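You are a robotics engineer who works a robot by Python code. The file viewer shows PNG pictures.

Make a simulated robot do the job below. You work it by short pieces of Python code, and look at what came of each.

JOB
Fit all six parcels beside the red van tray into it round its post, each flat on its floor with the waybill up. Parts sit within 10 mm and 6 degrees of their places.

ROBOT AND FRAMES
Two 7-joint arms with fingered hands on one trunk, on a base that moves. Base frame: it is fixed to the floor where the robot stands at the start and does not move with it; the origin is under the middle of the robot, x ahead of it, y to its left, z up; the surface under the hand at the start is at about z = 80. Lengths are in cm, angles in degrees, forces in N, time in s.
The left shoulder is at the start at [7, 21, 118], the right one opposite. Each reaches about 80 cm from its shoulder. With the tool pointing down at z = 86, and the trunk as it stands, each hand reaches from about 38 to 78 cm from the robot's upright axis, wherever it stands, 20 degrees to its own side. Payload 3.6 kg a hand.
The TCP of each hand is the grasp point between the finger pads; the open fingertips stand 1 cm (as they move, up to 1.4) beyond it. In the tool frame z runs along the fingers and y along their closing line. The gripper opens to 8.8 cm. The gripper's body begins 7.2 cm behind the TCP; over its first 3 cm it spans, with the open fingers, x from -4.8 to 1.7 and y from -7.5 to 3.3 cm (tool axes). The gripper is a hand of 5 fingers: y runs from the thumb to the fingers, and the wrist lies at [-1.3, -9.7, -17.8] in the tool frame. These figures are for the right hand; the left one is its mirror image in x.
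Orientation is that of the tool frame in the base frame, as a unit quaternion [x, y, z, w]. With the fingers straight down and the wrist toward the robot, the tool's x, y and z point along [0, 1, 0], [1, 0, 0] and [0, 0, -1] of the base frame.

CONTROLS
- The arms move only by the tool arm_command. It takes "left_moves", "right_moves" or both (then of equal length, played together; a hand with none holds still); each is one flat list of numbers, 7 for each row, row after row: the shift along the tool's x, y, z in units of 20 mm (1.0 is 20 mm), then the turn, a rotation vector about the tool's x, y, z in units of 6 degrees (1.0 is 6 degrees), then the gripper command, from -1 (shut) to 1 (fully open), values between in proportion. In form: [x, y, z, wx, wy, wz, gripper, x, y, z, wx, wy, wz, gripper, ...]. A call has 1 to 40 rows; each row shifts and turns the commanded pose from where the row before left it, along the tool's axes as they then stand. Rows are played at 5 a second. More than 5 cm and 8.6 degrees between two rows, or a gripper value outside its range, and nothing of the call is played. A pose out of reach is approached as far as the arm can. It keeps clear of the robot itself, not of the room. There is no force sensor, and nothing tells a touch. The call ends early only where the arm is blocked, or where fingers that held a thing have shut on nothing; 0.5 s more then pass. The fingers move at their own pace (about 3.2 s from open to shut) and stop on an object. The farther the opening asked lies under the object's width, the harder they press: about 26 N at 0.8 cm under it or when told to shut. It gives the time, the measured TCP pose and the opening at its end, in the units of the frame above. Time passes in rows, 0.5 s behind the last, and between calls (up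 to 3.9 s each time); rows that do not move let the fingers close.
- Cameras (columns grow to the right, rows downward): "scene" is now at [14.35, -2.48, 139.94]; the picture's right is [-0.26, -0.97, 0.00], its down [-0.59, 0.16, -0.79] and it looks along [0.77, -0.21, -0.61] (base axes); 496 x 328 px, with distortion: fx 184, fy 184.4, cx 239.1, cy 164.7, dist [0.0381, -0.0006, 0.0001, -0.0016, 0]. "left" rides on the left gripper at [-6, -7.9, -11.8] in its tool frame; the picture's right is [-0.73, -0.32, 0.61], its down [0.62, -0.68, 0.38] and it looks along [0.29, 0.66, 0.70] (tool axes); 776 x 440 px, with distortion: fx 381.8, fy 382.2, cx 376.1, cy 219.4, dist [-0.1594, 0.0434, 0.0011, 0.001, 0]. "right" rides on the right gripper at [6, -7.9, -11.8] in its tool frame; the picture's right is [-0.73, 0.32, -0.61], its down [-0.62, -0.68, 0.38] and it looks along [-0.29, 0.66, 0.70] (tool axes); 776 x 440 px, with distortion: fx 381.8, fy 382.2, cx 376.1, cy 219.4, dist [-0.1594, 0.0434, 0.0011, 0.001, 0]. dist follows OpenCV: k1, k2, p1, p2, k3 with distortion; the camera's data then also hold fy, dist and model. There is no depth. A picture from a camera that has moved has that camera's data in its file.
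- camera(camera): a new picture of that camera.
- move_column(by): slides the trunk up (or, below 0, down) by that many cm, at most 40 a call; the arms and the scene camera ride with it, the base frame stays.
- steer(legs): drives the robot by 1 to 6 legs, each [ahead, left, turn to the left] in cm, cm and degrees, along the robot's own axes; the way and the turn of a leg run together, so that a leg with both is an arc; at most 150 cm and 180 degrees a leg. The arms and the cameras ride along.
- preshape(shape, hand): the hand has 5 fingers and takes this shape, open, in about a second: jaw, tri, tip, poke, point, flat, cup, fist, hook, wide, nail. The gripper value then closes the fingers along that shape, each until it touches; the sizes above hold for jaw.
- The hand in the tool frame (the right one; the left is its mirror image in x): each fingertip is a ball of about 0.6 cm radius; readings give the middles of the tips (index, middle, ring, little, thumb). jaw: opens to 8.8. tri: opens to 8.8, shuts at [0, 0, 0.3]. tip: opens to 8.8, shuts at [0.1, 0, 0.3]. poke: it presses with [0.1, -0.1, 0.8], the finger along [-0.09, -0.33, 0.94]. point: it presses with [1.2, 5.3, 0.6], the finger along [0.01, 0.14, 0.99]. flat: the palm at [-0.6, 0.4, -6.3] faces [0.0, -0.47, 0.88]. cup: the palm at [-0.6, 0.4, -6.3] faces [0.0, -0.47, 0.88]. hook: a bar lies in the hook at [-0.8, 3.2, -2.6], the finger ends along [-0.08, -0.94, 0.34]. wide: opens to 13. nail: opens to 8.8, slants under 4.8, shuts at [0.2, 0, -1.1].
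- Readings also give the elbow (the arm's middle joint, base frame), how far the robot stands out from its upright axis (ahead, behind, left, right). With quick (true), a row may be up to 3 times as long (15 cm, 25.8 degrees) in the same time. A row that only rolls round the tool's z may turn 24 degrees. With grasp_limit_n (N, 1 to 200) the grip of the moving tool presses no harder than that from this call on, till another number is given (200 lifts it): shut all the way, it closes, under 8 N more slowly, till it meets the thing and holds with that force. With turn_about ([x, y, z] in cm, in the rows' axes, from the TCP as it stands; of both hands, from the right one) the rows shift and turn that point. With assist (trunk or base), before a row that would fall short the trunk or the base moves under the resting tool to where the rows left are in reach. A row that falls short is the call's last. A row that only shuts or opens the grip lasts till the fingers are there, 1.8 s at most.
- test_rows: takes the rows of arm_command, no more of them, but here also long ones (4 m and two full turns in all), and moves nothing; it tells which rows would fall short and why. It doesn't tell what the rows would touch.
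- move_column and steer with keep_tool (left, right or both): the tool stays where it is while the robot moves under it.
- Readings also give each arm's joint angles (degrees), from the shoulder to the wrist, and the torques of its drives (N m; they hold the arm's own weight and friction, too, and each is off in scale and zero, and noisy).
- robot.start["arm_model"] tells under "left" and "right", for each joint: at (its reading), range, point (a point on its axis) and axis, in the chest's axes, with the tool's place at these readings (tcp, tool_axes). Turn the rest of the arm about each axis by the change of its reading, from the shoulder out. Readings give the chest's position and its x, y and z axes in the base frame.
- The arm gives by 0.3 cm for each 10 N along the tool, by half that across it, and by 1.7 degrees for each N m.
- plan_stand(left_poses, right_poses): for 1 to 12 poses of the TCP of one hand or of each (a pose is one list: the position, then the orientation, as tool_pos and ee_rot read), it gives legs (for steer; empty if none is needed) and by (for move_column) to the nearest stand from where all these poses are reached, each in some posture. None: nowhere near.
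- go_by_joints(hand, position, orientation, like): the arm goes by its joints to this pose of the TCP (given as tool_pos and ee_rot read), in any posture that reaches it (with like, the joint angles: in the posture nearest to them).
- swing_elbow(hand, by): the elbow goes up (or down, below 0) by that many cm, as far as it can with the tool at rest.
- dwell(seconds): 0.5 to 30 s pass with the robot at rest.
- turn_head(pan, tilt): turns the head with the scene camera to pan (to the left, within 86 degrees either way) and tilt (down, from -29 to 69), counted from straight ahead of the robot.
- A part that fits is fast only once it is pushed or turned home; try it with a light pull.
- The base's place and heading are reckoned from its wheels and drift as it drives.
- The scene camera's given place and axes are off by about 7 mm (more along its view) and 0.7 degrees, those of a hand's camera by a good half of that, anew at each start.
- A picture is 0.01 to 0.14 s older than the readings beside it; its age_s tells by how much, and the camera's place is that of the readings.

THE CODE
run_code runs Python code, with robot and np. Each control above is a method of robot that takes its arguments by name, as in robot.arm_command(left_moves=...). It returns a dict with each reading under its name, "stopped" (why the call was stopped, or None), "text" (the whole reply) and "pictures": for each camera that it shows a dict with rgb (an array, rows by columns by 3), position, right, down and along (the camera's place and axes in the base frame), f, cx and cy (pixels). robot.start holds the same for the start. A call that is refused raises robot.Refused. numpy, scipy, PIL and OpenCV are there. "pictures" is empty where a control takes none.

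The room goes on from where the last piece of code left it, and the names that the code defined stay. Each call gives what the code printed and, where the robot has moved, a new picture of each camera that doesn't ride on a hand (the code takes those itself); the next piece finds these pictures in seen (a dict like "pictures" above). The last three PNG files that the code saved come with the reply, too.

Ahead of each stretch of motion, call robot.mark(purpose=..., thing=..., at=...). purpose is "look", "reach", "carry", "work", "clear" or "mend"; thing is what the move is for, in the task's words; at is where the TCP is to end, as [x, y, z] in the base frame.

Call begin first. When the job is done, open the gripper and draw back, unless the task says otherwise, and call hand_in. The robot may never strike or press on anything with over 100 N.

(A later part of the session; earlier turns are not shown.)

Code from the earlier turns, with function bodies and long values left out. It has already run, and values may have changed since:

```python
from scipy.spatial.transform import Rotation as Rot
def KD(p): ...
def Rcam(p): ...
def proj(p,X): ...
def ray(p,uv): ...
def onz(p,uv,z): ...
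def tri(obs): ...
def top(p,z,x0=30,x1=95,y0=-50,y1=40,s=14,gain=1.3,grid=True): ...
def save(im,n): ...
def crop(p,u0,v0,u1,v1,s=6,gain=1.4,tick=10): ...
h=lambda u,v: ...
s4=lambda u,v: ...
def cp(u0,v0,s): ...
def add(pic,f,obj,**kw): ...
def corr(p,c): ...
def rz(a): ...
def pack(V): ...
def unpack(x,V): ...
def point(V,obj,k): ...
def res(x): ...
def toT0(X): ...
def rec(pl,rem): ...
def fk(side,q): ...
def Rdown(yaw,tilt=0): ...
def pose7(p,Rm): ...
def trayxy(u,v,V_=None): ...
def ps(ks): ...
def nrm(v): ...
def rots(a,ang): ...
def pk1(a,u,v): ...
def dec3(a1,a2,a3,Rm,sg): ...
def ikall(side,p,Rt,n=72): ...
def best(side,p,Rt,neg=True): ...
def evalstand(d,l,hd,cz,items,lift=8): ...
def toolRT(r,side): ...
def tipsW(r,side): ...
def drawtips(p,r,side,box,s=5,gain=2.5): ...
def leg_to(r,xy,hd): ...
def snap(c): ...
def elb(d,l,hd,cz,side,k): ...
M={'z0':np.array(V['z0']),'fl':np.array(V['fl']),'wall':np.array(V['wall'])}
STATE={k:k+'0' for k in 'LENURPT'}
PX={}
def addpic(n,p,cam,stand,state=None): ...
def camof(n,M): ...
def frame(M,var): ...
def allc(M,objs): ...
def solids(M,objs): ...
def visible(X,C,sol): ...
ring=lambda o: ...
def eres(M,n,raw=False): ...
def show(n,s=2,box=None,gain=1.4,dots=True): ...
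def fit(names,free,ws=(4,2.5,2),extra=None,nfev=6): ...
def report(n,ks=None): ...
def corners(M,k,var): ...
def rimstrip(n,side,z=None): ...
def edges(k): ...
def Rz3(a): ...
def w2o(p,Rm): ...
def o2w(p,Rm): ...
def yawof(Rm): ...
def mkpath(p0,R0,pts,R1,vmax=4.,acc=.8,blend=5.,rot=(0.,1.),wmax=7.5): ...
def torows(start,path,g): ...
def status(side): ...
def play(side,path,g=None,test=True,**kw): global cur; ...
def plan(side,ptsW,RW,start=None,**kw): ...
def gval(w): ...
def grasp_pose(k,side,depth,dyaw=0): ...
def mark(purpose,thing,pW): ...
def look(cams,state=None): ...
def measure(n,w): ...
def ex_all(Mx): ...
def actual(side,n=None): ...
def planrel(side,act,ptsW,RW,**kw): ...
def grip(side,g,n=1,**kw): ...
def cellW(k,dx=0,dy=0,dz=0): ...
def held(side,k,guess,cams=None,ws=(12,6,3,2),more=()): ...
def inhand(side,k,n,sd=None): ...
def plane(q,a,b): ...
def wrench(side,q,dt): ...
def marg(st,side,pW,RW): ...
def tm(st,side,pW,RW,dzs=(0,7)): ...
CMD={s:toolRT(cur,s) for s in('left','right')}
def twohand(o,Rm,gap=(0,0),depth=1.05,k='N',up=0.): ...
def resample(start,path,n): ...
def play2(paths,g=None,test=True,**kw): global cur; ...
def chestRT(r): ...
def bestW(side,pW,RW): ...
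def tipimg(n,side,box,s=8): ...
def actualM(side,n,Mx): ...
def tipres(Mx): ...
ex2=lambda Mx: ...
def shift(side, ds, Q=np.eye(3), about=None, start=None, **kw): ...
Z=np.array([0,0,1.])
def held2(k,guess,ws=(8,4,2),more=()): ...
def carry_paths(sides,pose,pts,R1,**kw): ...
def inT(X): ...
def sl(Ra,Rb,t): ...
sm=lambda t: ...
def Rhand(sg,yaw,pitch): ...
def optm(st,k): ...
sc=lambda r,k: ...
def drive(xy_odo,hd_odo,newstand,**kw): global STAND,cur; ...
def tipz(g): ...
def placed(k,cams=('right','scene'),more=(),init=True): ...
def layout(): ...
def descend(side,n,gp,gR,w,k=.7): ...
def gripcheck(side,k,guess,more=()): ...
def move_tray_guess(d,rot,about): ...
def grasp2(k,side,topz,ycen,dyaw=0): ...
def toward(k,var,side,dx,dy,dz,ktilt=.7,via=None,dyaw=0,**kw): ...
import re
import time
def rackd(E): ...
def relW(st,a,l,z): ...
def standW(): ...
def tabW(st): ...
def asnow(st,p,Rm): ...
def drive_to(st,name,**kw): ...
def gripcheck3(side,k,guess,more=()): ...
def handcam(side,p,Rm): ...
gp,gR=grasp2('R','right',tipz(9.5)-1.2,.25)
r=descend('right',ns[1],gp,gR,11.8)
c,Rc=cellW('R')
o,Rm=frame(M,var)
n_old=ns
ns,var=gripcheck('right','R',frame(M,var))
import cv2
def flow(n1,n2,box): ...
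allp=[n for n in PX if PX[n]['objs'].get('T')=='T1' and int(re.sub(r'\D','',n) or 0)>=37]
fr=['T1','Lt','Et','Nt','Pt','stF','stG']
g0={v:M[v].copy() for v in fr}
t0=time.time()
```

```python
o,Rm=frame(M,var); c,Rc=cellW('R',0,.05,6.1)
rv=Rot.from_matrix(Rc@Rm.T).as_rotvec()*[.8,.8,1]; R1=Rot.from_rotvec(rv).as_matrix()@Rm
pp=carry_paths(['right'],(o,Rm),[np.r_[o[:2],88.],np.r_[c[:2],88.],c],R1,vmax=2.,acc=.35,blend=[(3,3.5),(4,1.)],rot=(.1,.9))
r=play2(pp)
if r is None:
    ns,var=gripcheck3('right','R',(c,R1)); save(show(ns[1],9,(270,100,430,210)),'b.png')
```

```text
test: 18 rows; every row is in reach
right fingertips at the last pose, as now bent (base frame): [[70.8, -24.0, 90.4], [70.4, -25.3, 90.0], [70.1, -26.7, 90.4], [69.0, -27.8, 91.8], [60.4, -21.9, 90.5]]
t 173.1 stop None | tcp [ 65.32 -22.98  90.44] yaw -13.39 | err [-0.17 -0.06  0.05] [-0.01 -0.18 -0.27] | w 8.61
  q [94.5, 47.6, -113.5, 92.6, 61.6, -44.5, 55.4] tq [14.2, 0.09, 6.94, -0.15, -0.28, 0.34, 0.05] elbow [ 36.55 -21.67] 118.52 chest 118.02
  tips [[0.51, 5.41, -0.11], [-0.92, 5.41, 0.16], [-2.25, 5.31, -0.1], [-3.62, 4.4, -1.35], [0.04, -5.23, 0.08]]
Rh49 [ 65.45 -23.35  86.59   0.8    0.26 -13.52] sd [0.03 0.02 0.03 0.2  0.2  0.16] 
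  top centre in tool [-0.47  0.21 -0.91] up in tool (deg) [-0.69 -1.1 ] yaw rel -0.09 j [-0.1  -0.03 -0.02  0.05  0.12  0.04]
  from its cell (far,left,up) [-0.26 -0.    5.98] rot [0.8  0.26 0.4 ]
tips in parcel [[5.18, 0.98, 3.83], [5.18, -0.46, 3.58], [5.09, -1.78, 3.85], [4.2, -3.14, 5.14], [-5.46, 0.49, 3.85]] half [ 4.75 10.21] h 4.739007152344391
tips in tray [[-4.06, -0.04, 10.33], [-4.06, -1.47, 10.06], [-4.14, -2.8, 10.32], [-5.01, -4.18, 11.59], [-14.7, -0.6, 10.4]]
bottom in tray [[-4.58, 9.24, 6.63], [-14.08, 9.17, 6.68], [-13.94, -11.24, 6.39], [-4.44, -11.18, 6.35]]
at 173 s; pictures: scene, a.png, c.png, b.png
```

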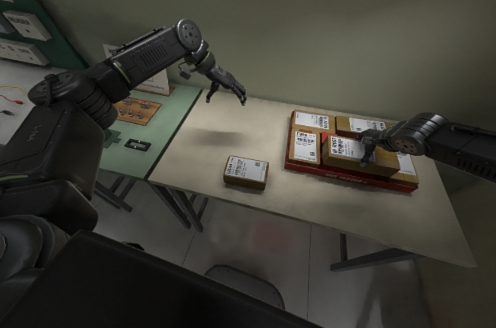

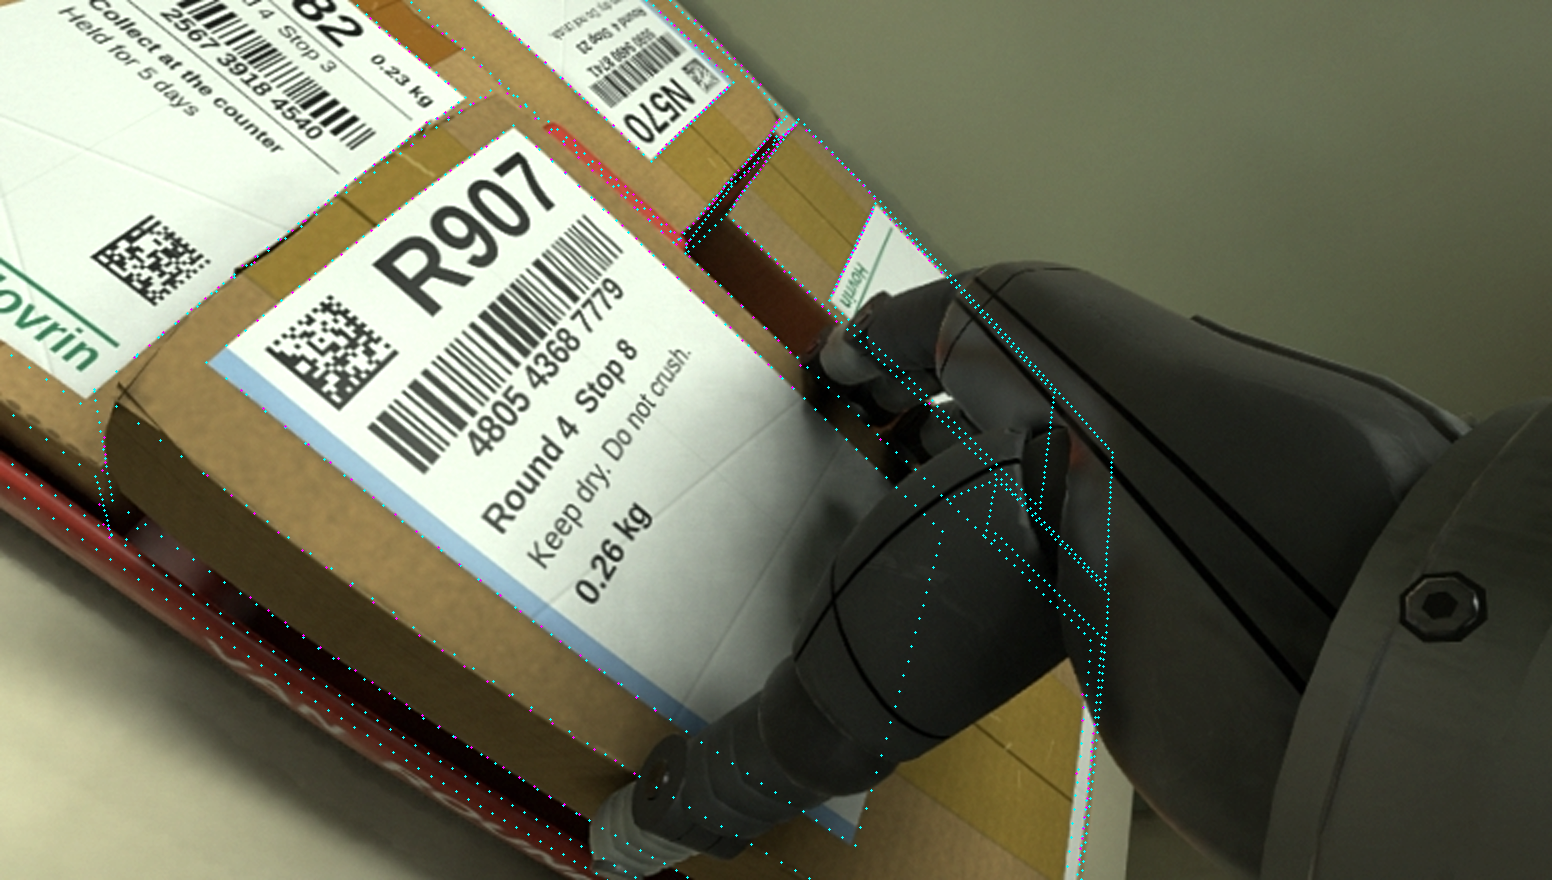

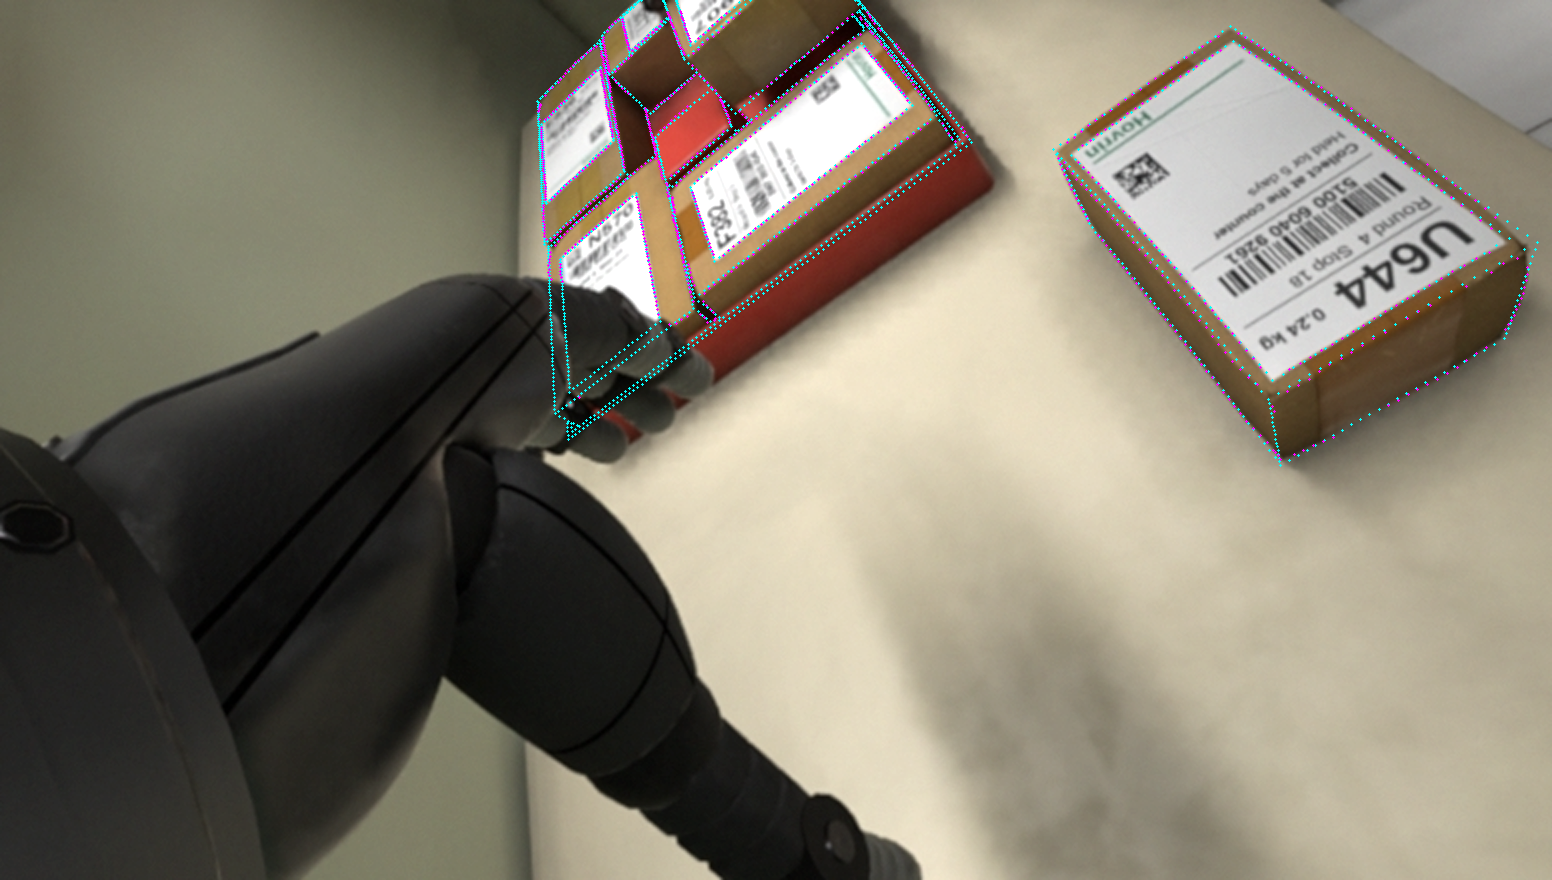

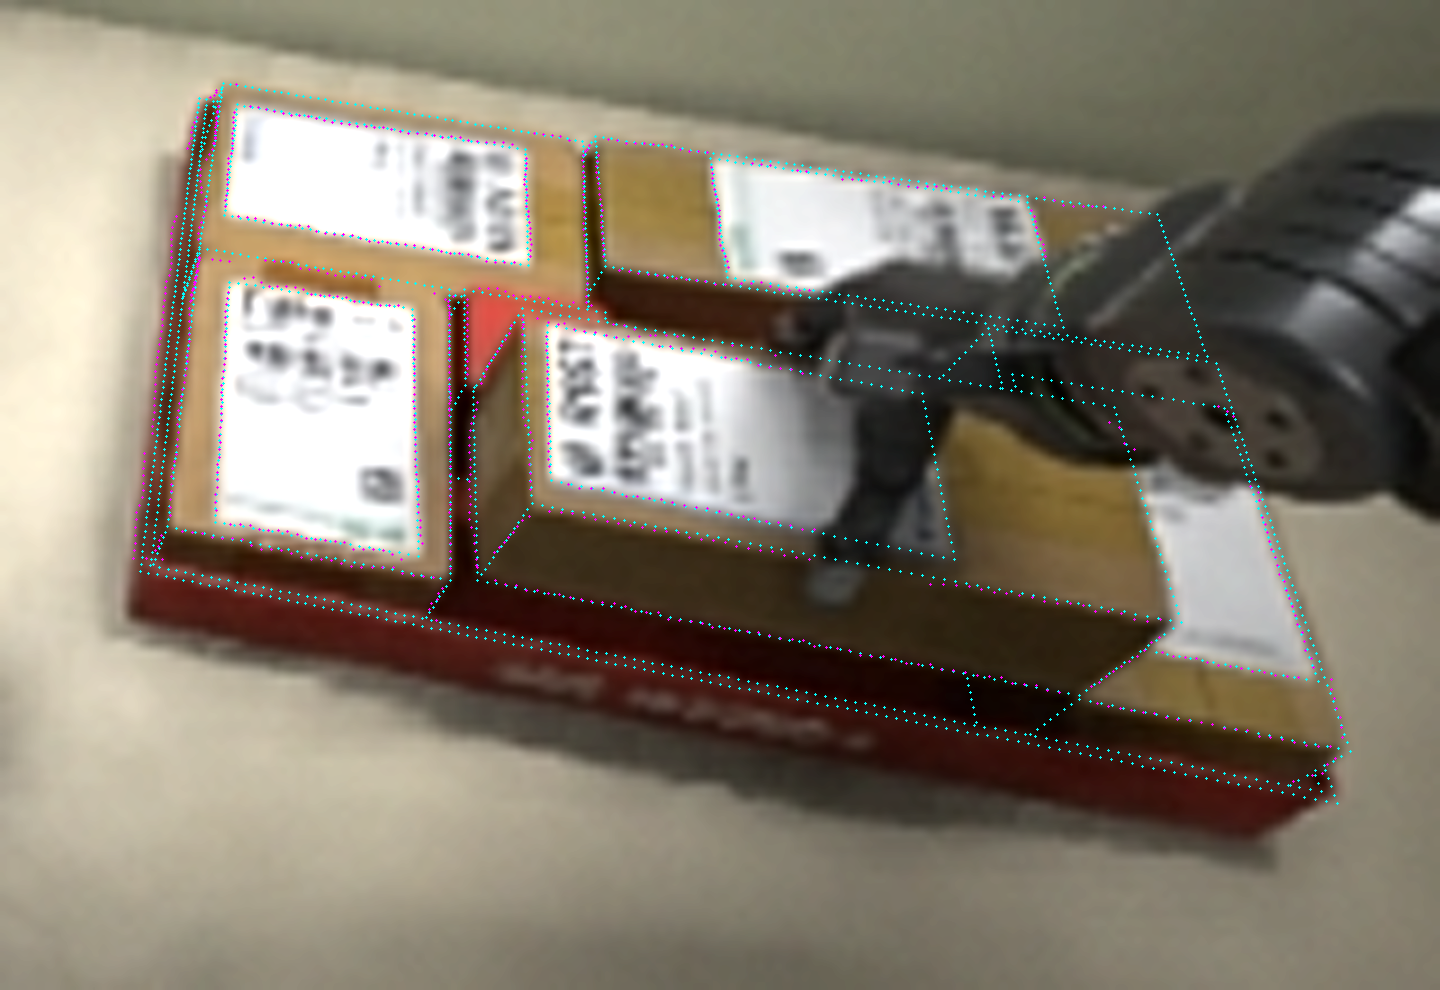

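```python
pp,gs=toward('R',var,'right',.05,.05,3.65,ktilt=.6)
r=play2(pp)
if r is None:
    ns,var=gripcheck3('right','R',gs); save(show(ns[1],9,(270,100,430,210)),'b.png'); save(show(ns[2],5,(250,0,510,170)),'c.png')
```

```text
test: 6 rows; every row is in reach
right fingertips at the last pose, as now bent (base frame): [[71.0, -24.0, 88.1], [70.7, -25.3, 87.8], [70.2, -26.7, 88.1], [69.1, -27.7, 89.4], [60.6, -21.9, 88.2]]
t 174.8 stop None | tcp [ 65.71 -22.97  87.93] yaw -13.40 | err [-0.09 -0.05 -0.12] [ 0.1  -0.02  0.14] | w 8.58
  q [92.0, 45.7, -114.8, 90.1, 58.8, -42.1, 57.6] tq [14.39, 0.31, 6.78, 0.09, -0.33, 0.34, 0.07] elbow [ 37.13 -21.02] 117.69 chest 118.11
  tips [[0.51, 5.41, -0.11], [-1.01, 5.32, 0.24], [-2.27, 5.3, -0.04], [-3.71, 4.54, -1.49], [0.04, -5.23, 0.08]]
Rh50 [ 65.68 -23.32  84.22   0.85   0.09 -13.69] sd [0.03 0.02 0.04 0.26 0.2  0.17] 
  top centre in tool [-0.47 -0.   -1.15] up in tool (deg) [-1.04 -1.28] yaw rel -0.15 j [-0.12  0.01  0.1   0.05  0.1   0.19]
  from its cell (far,left,up) [-0.04  0.09  3.61] rot [0.85 0.09 0.24]
tips in parcel [[5.38, 0.97, 3.56], [5.29, -0.56, 3.24], [5.28, -1.81, 3.54], [4.56, -3.23, 5.03], [-5.26, 0.47, 3.61]] half [ 4.75 10.21] h 4.739007152344391
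tips in tray [[-3.65, 0.02, 7.7], [-3.74, -1.5, 7.36], [-3.75, -2.76, 7.65], [-4.46, -4.2, 9.12], [-14.29, -0.52, 7.77]]
bottom in tray [[-4.33, 9.31, 4.29], [-13.83, 9.27, 4.3], [-13.75, -11.14, 4.0], [-4.25, -11.1, 3.98]]
at 175 s; pictures: scene, a.png, b.png, c.png
```

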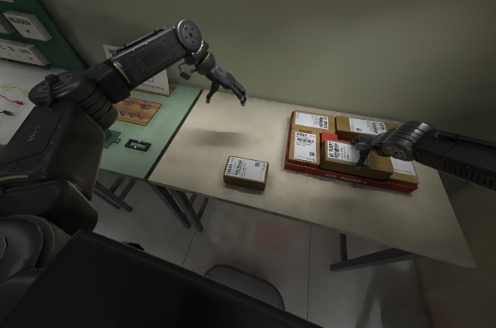

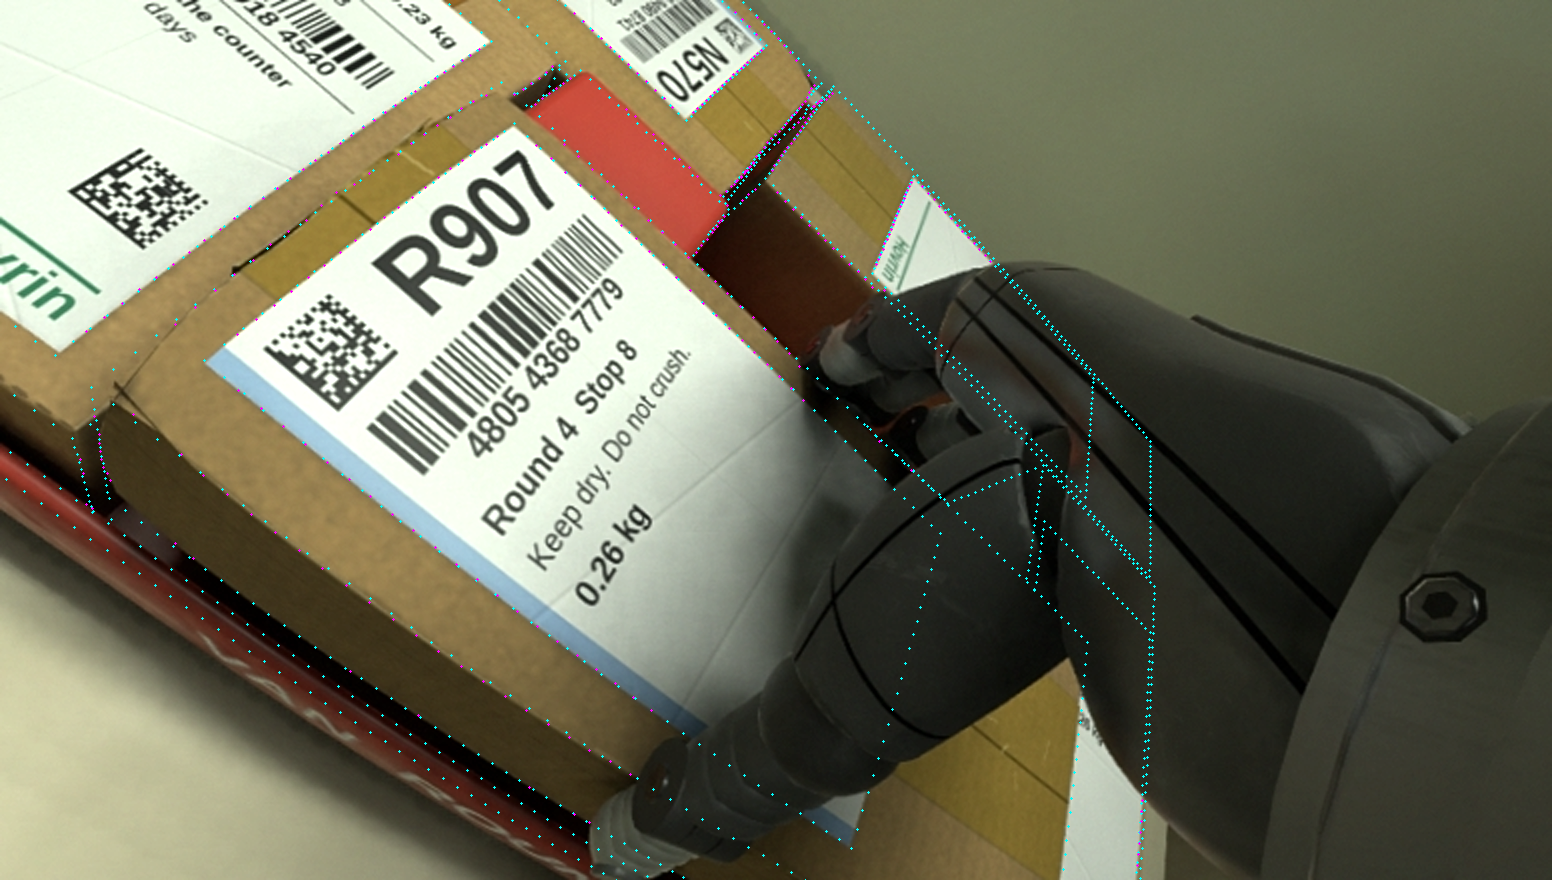

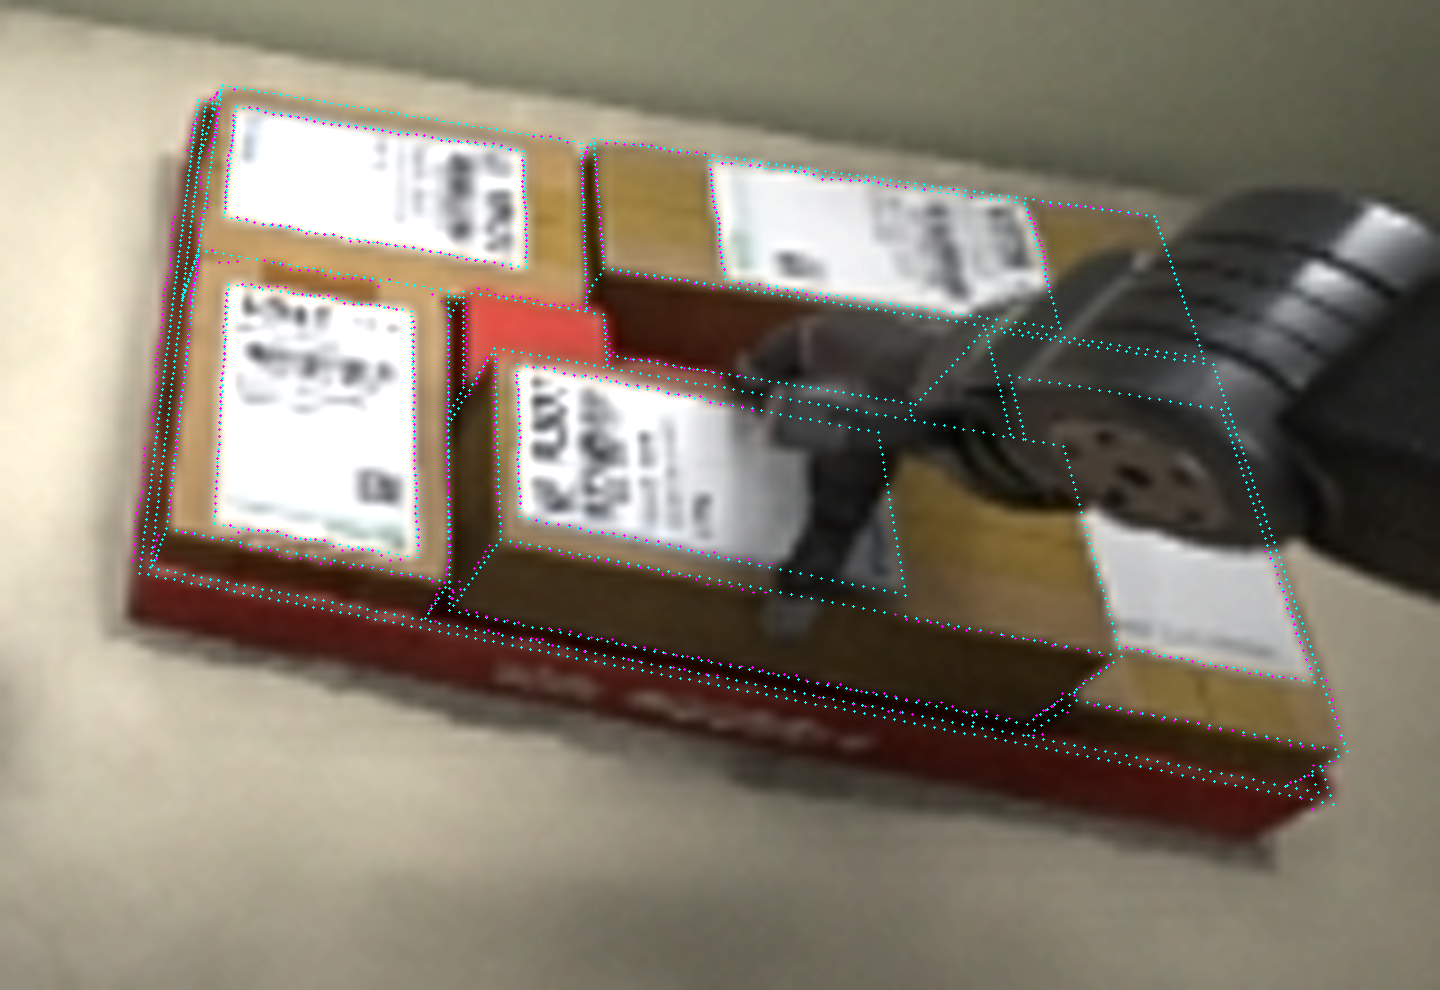

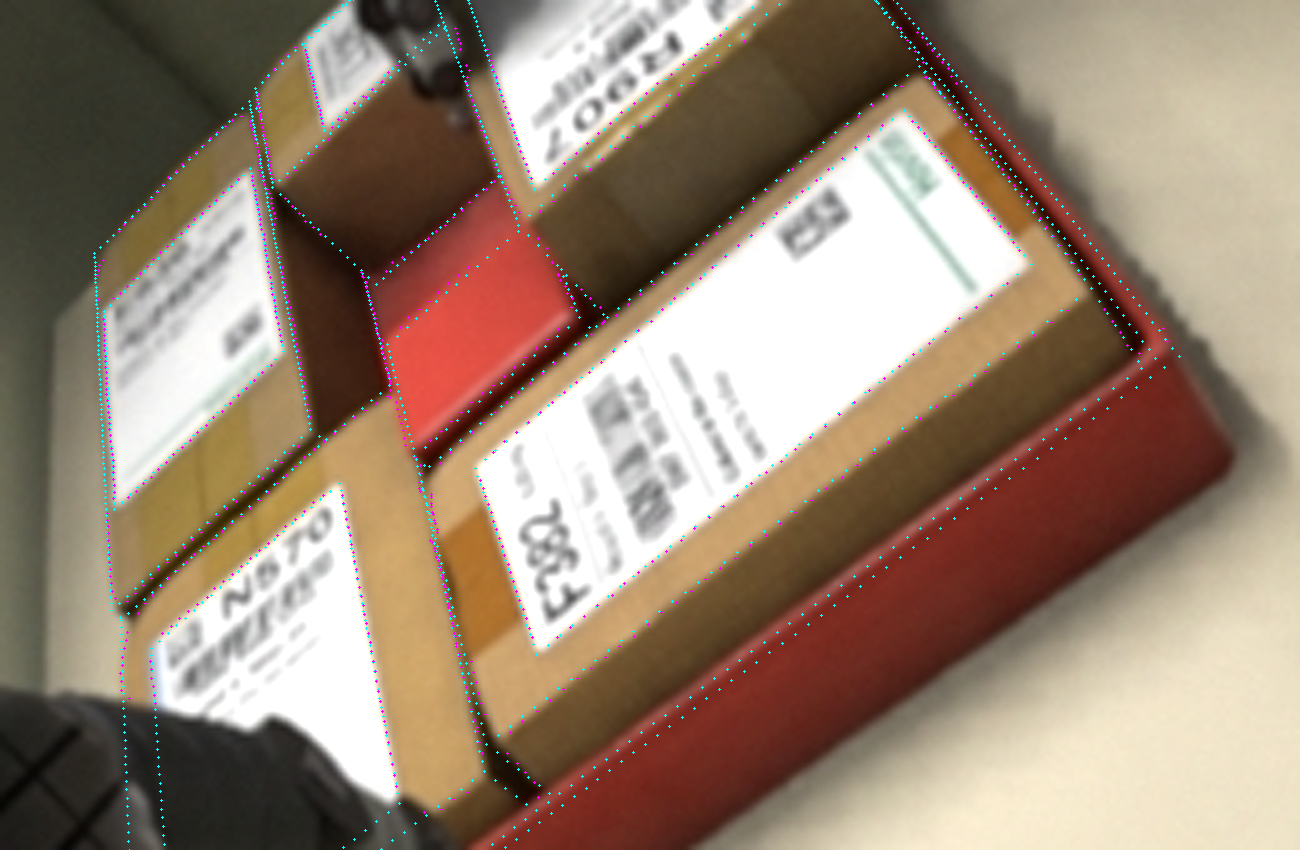

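```python
pp,gs=toward('R',var,'right',.0,.05,.22,ktilt=.4,via=[(.05,.05,3.)],blend=.3)
r=play2(pp)
if r is None:
    ns,var=gripcheck3('right','R',gs); save(show(ns[1],9,(270,100,430,210)),'b.png'); save(show(ns[2],5,(250,0,510,170)),'c.png')
```

```text
test: 7 rows; every row is in reach
right fingertips at the last pose, as now bent (base frame): [[71.1, -24.1, 84.7], [70.6, -25.4, 84.3], [70.3, -26.7, 84.6], [69.3, -27.9, 86.1], [60.7, -21.9, 84.8]]
t 176.6 stop None | tcp [ 65.81 -23.11  84.59] yaw -13.98 | err [-0.03 -0.17 -0.07] [-0.05 -0.01 -0.19] | w 8.58
  q [87.4, 43.9, -114.5, 86.9, 54.4, -40.1, 60.5] tq [14.63, -0.2, 6.63, 0.1, -0.33, 0.32, 0.1] elbow [ 37.92 -20.14] 116.02 chest 118.11
  tips [[0.51, 5.41, -0.11], [-1.01, 5.32, 0.24], [-2.27, 5.3, -0.04], [-3.71, 4.54, -1.49], [0.04, -5.23, 0.08]]
Rh51 [ 65.79 -23.39  80.8    0.74  -0.04 -14.16] sd [0.03 0.02 0.02 0.14 0.2  0.15] 
  top centre in tool [-0.3  -0.01 -1.02] up in tool (deg) [-1.5  -1.29] yaw rel -0.19 j [-0.03  0.07  0.09  0.15  0.13  0.05]
  from its cell (far,left,up) [0.09 0.04 0.19] rot [ 0.74 -0.04 -0.23]
tips in parcel [[5.4, 0.8, 3.68], [5.31, -0.72, 3.38], [5.3, -1.98, 3.69], [4.58, -3.38, 5.19], [-5.24, 0.3, 3.75]] half [ 4.75 10.21] h 4.739007152344391
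tips in tray [[-3.51, -0.22, 4.42], [-3.61, -1.75, 4.09], [-3.63, -3.0, 4.39], [-4.35, -4.42, 5.87], [-14.15, -0.69, 4.47]]
bottom in tray [[-4.12, 9.23, 0.86], [-13.62, 9.27, 0.85], [-13.7, -11.14, 0.59], [-4.2, -11.18, 0.59]]
at 177 s; pictures: scene, a.png, b.png, c.png
```

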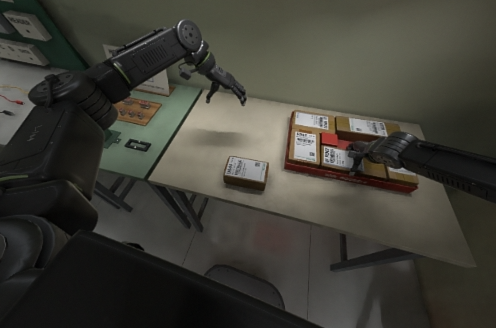

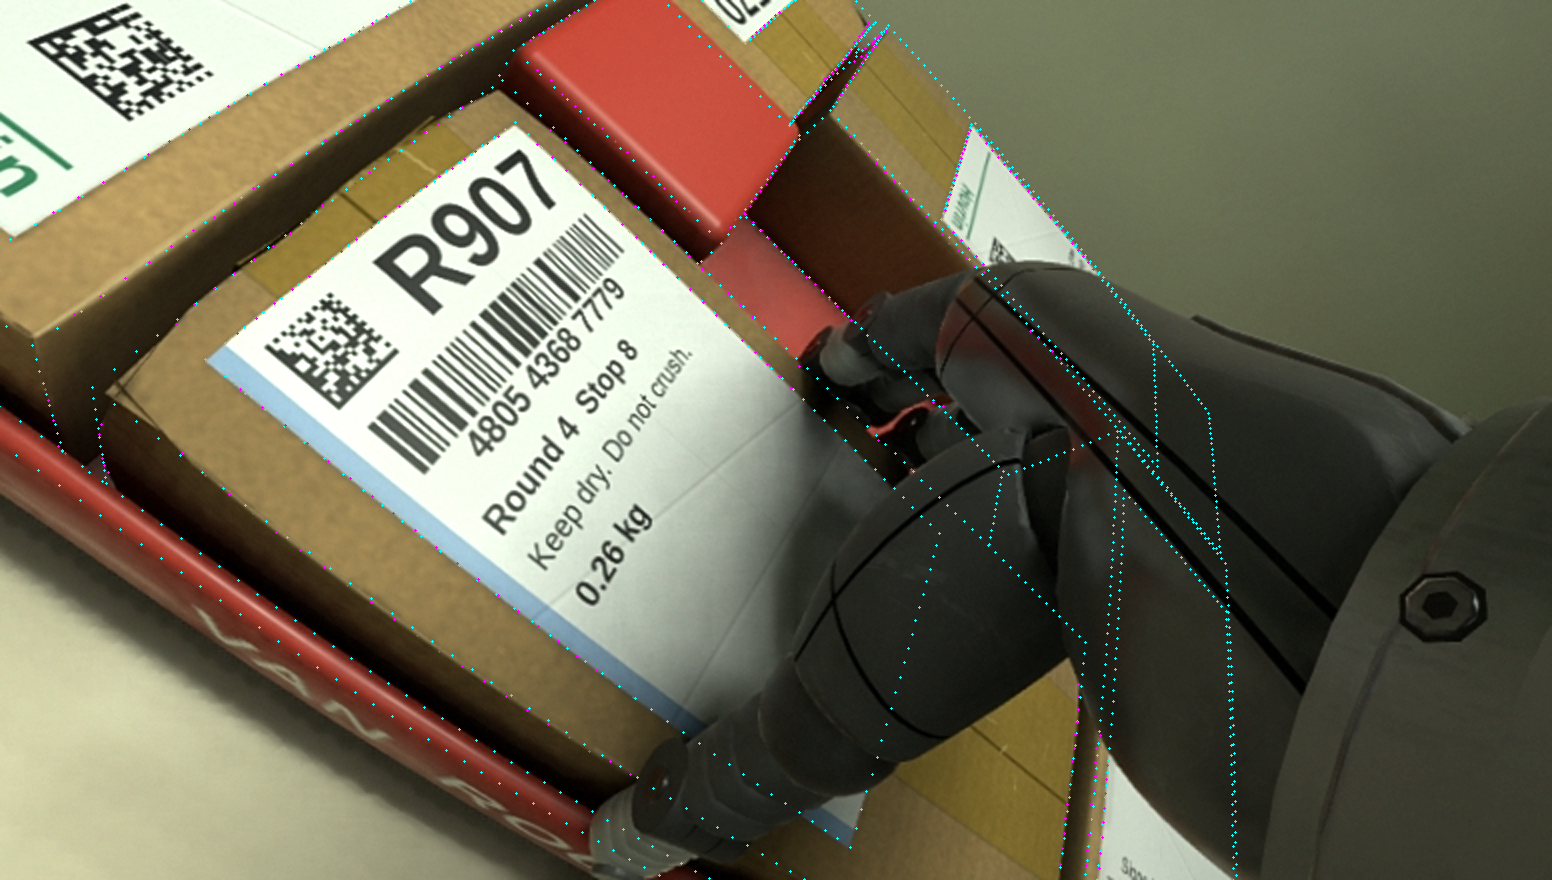

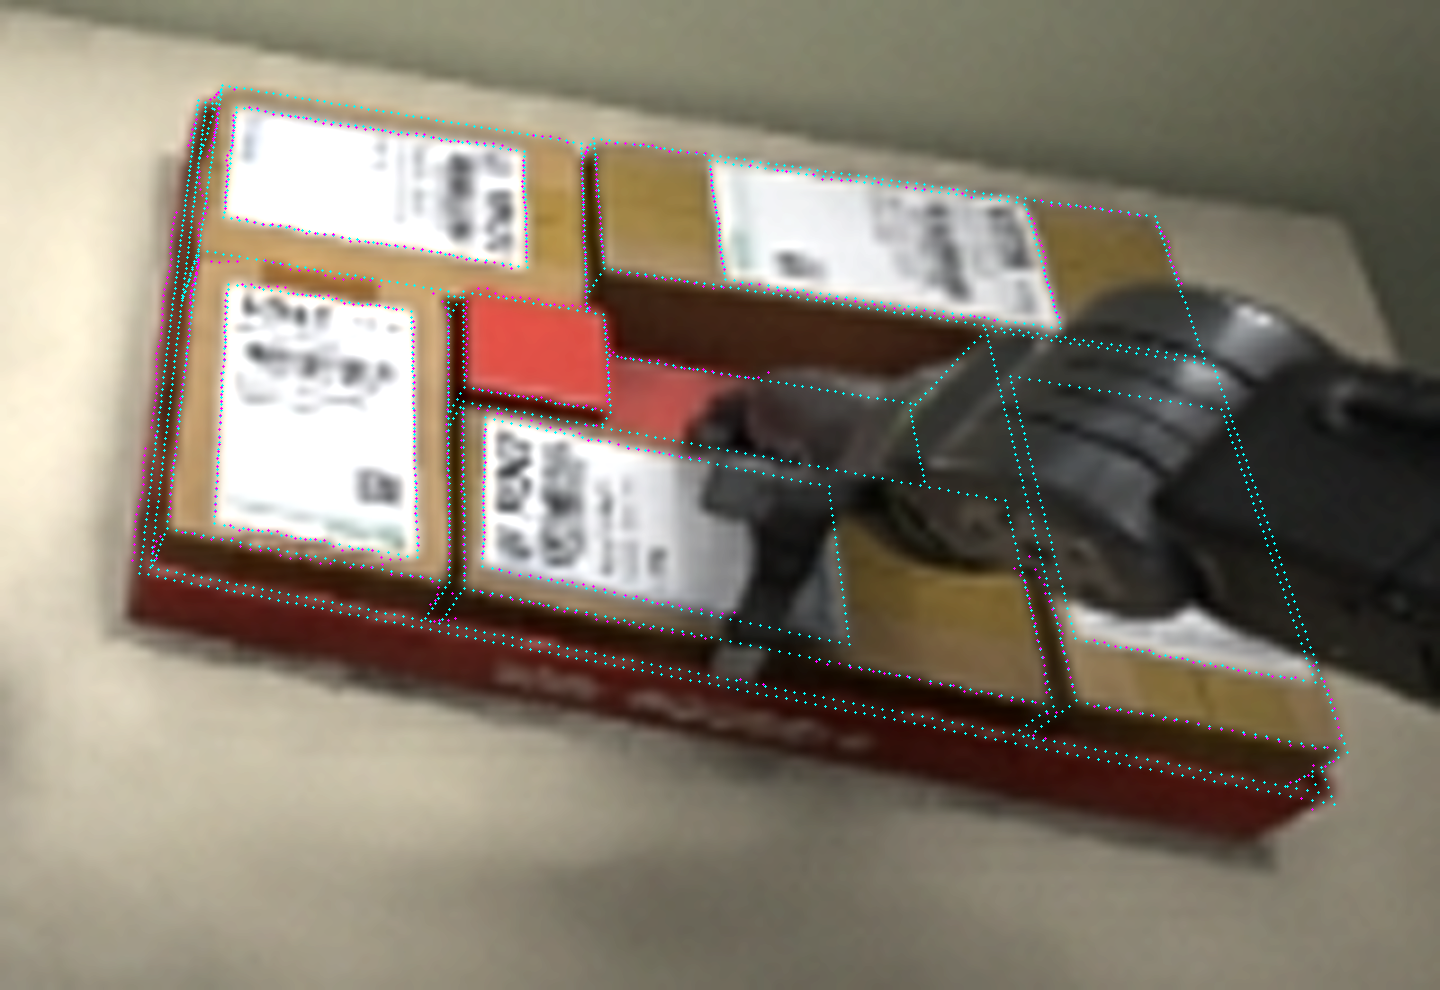

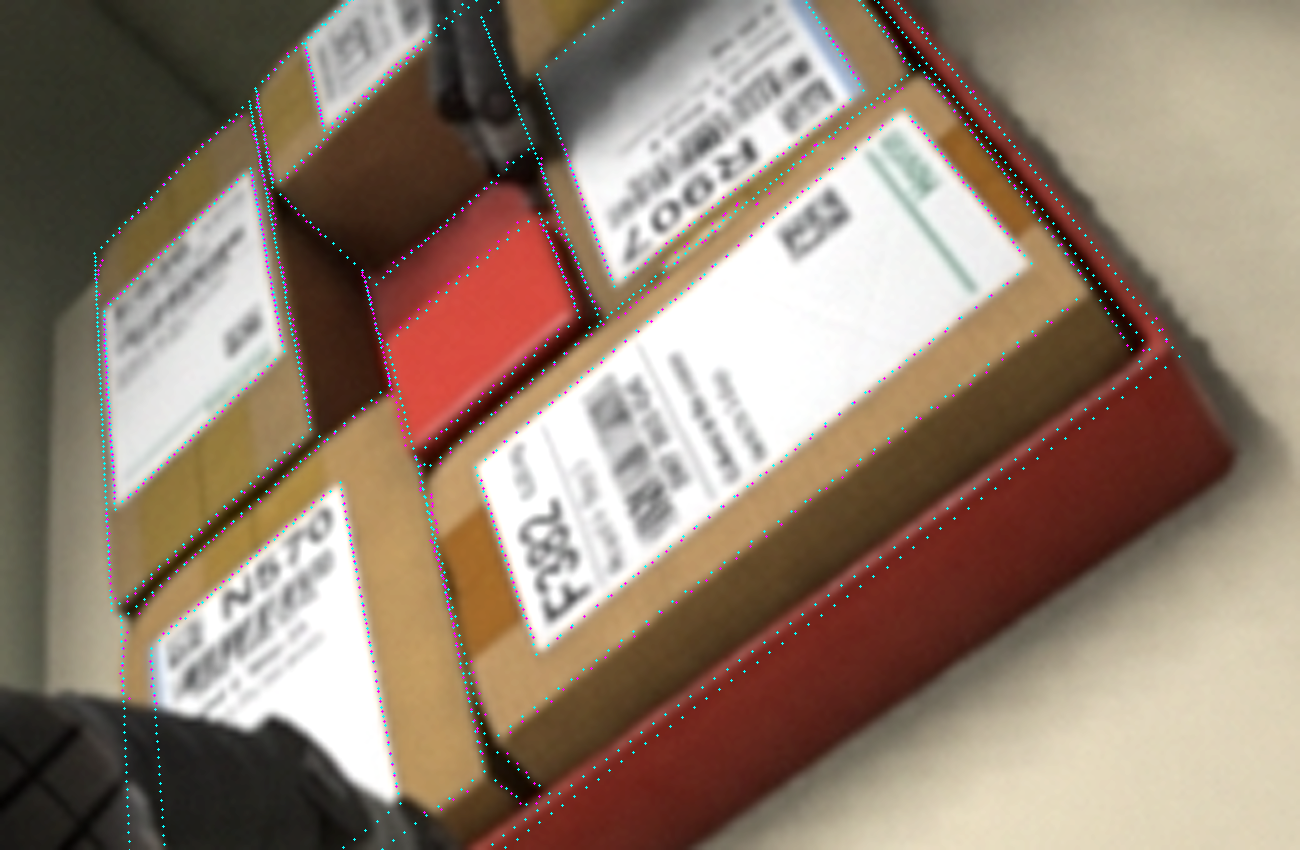

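```python
gp,gR=grasp2('U','right',tipz(8.44)-1.15,.2)
p,Rm=o2w(*CMD['right'])
path=plan('right',[np.r_[p[:2],90.3],np.r_[gp[:2],90.3],gp+Z*4],gR,vmax=3.,acc=.6,blend=[(3,3),(4,1.2)],rot=(.2,.9))
print([tuple(np.r_[inT(o2w(*x)[0][None])[0]].round(1).tolist()) for x in path])
tr=play2({'right':path},g={'right':gval(11.3)},test='only')
if 'every row is in reach' in tr['text']:
    mark('clear','parcel R907',p)
    grip('right',gval(11.3),1)
    mark('reach','parcel U644',gp)
    play2({'right':path},g={'right':[gval(11.3)]*6+[gval(10.7)]*(len(path)-6)},test=False)
    c,_=cellW('R'); M['Rt']=np.r_[c[:2],M['T1'][2]]; STATE['R']='Rt'
    ns=look(['right','scene','left']); fr=['Rt','U0']; g0={v:M[v].copy() for v in fr}
    fit(ns,fr,ws=(6,3,2),extra=lambda Mx:np.concatenate([(Mx[v]-g0[v])/[.3,.3,1] for v in fr])); layout(); print(M['U0'])
    save(show(ns[0]),'a.png'); save(show(ns[1],6,(190,90,430,230)),'b.png'); save(show(ns[2]),'c.png')
```

```text
[(-9.0, -0.5, 4.9), (-9.0, -0.5, 5.9), (-9.0, -0.5, 7.4), (-9.2, 0.1, 9.4), (-10.1, 2.5, 10.2), (-11.0, 5.3, 10.2), (-12.0, 8.1, 10.2), (-13.0, 10.9, 10.2), (-14.0, 13.7, 10.2), (-15.0, 16.5, 10.2), (-16.0, 19.3, 10.2), (-17.0, 22.1, 10.2), (-18.0, 24.9, 10.2), (-19.0, 27.7, 10.2), (-19.9, 30.3, 10.2), (-20.7, 32.3, 10.1), (-21.2, 33.7, 9.8), (-21.4, 34.3, 9.1), (-21.4, 34.3, 8.7)]
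test: 19 rows; every row is in reach
right fingertips at the last pose, as now bent (base frame): [[67.8, 12.8, 89.0], [67.4, 11.5, 88.6], [67.1, 10.1, 88.9], [66.0, 8.9, 90.4], [57.4, 14.8, 88.9]]
t 178.1 stop None | tcp [ 65.81 -22.99  84.61] yaw -13.98 | err [-0.03 -0.05 -0.05] [-0.05 -0.01 -0.19] | w 11.3
  q [87.3, 43.8, -114.5, 86.8, 54.4, -40.1, 60.5] tq [13.62, 0.31, 5.67, 0.3, -0.16, 0.09, 0.03] elbow [ 37.9  -19.85] 115.62 chest 118.11
  tips [[0.51, 6.32, -0.6], [-0.94, 6.29, -0.35], [-2.28, 6.33, -0.79], [-3.66, 5.94, -2.51], [0.05, -6.31, -0.64]]
t 183.1 stop None | tcp [62.15 13.84 88.78] yaw -12.66 | err [-0.04  0.03 -0.04] [-0.18 -0.14  0.21] | w 10.68
  q [92.1, 0.4, -112.6, 100.5, 48.9, -74.2, 106.8] tq [13.17, 0.64, 5.65, 0.73, -0.38, -0.28, 0.07] elbow [46.36  0.98] 118.13 chest 118.02
  tips [[0.51, 5.81, -0.27], [-0.92, 5.88, -0.21], [-2.24, 6.01, -0.67], [-3.61, 5.66, -2.19], [0.0, -5.89, -0.38]]
tray [ 74.67 -24.6  -13.93] moved [ 0.38 -1.  ] turn 1.5
L off cell [0.12 0.03] yaw -0.15 corners [[4.81, -20.2], [4.83, -11.78], [-13.58, -11.74], [-13.6, -20.15]]
E off cell [-0.03  0.11] yaw 0.42 corners [[13.8, -20.01], [13.63, 3.29], [5.14, 3.23], [5.31, -20.08]]
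N off cell [-0.1   0.06] yaw -1.04 corners [[13.77, 20.17], [2.33, 20.38], [2.03, 3.96], [13.47, 3.75]]
R off cell [-0.01  0.26] yaw -0.77 corners [[-4.12, 9.4], [-13.62, 9.53], [-13.89, -10.88], [-4.39, -11.01]]
P off cell [-0.02  0.18] yaw 0.00 corners [[-13.77, 20.47], [-13.77, 9.89], [1.73, 9.89], [1.73, 20.47]]
[ 62.29  13.24 -13.09]
at 183 s; pictures: scene, a.png, b.png, c.png
```

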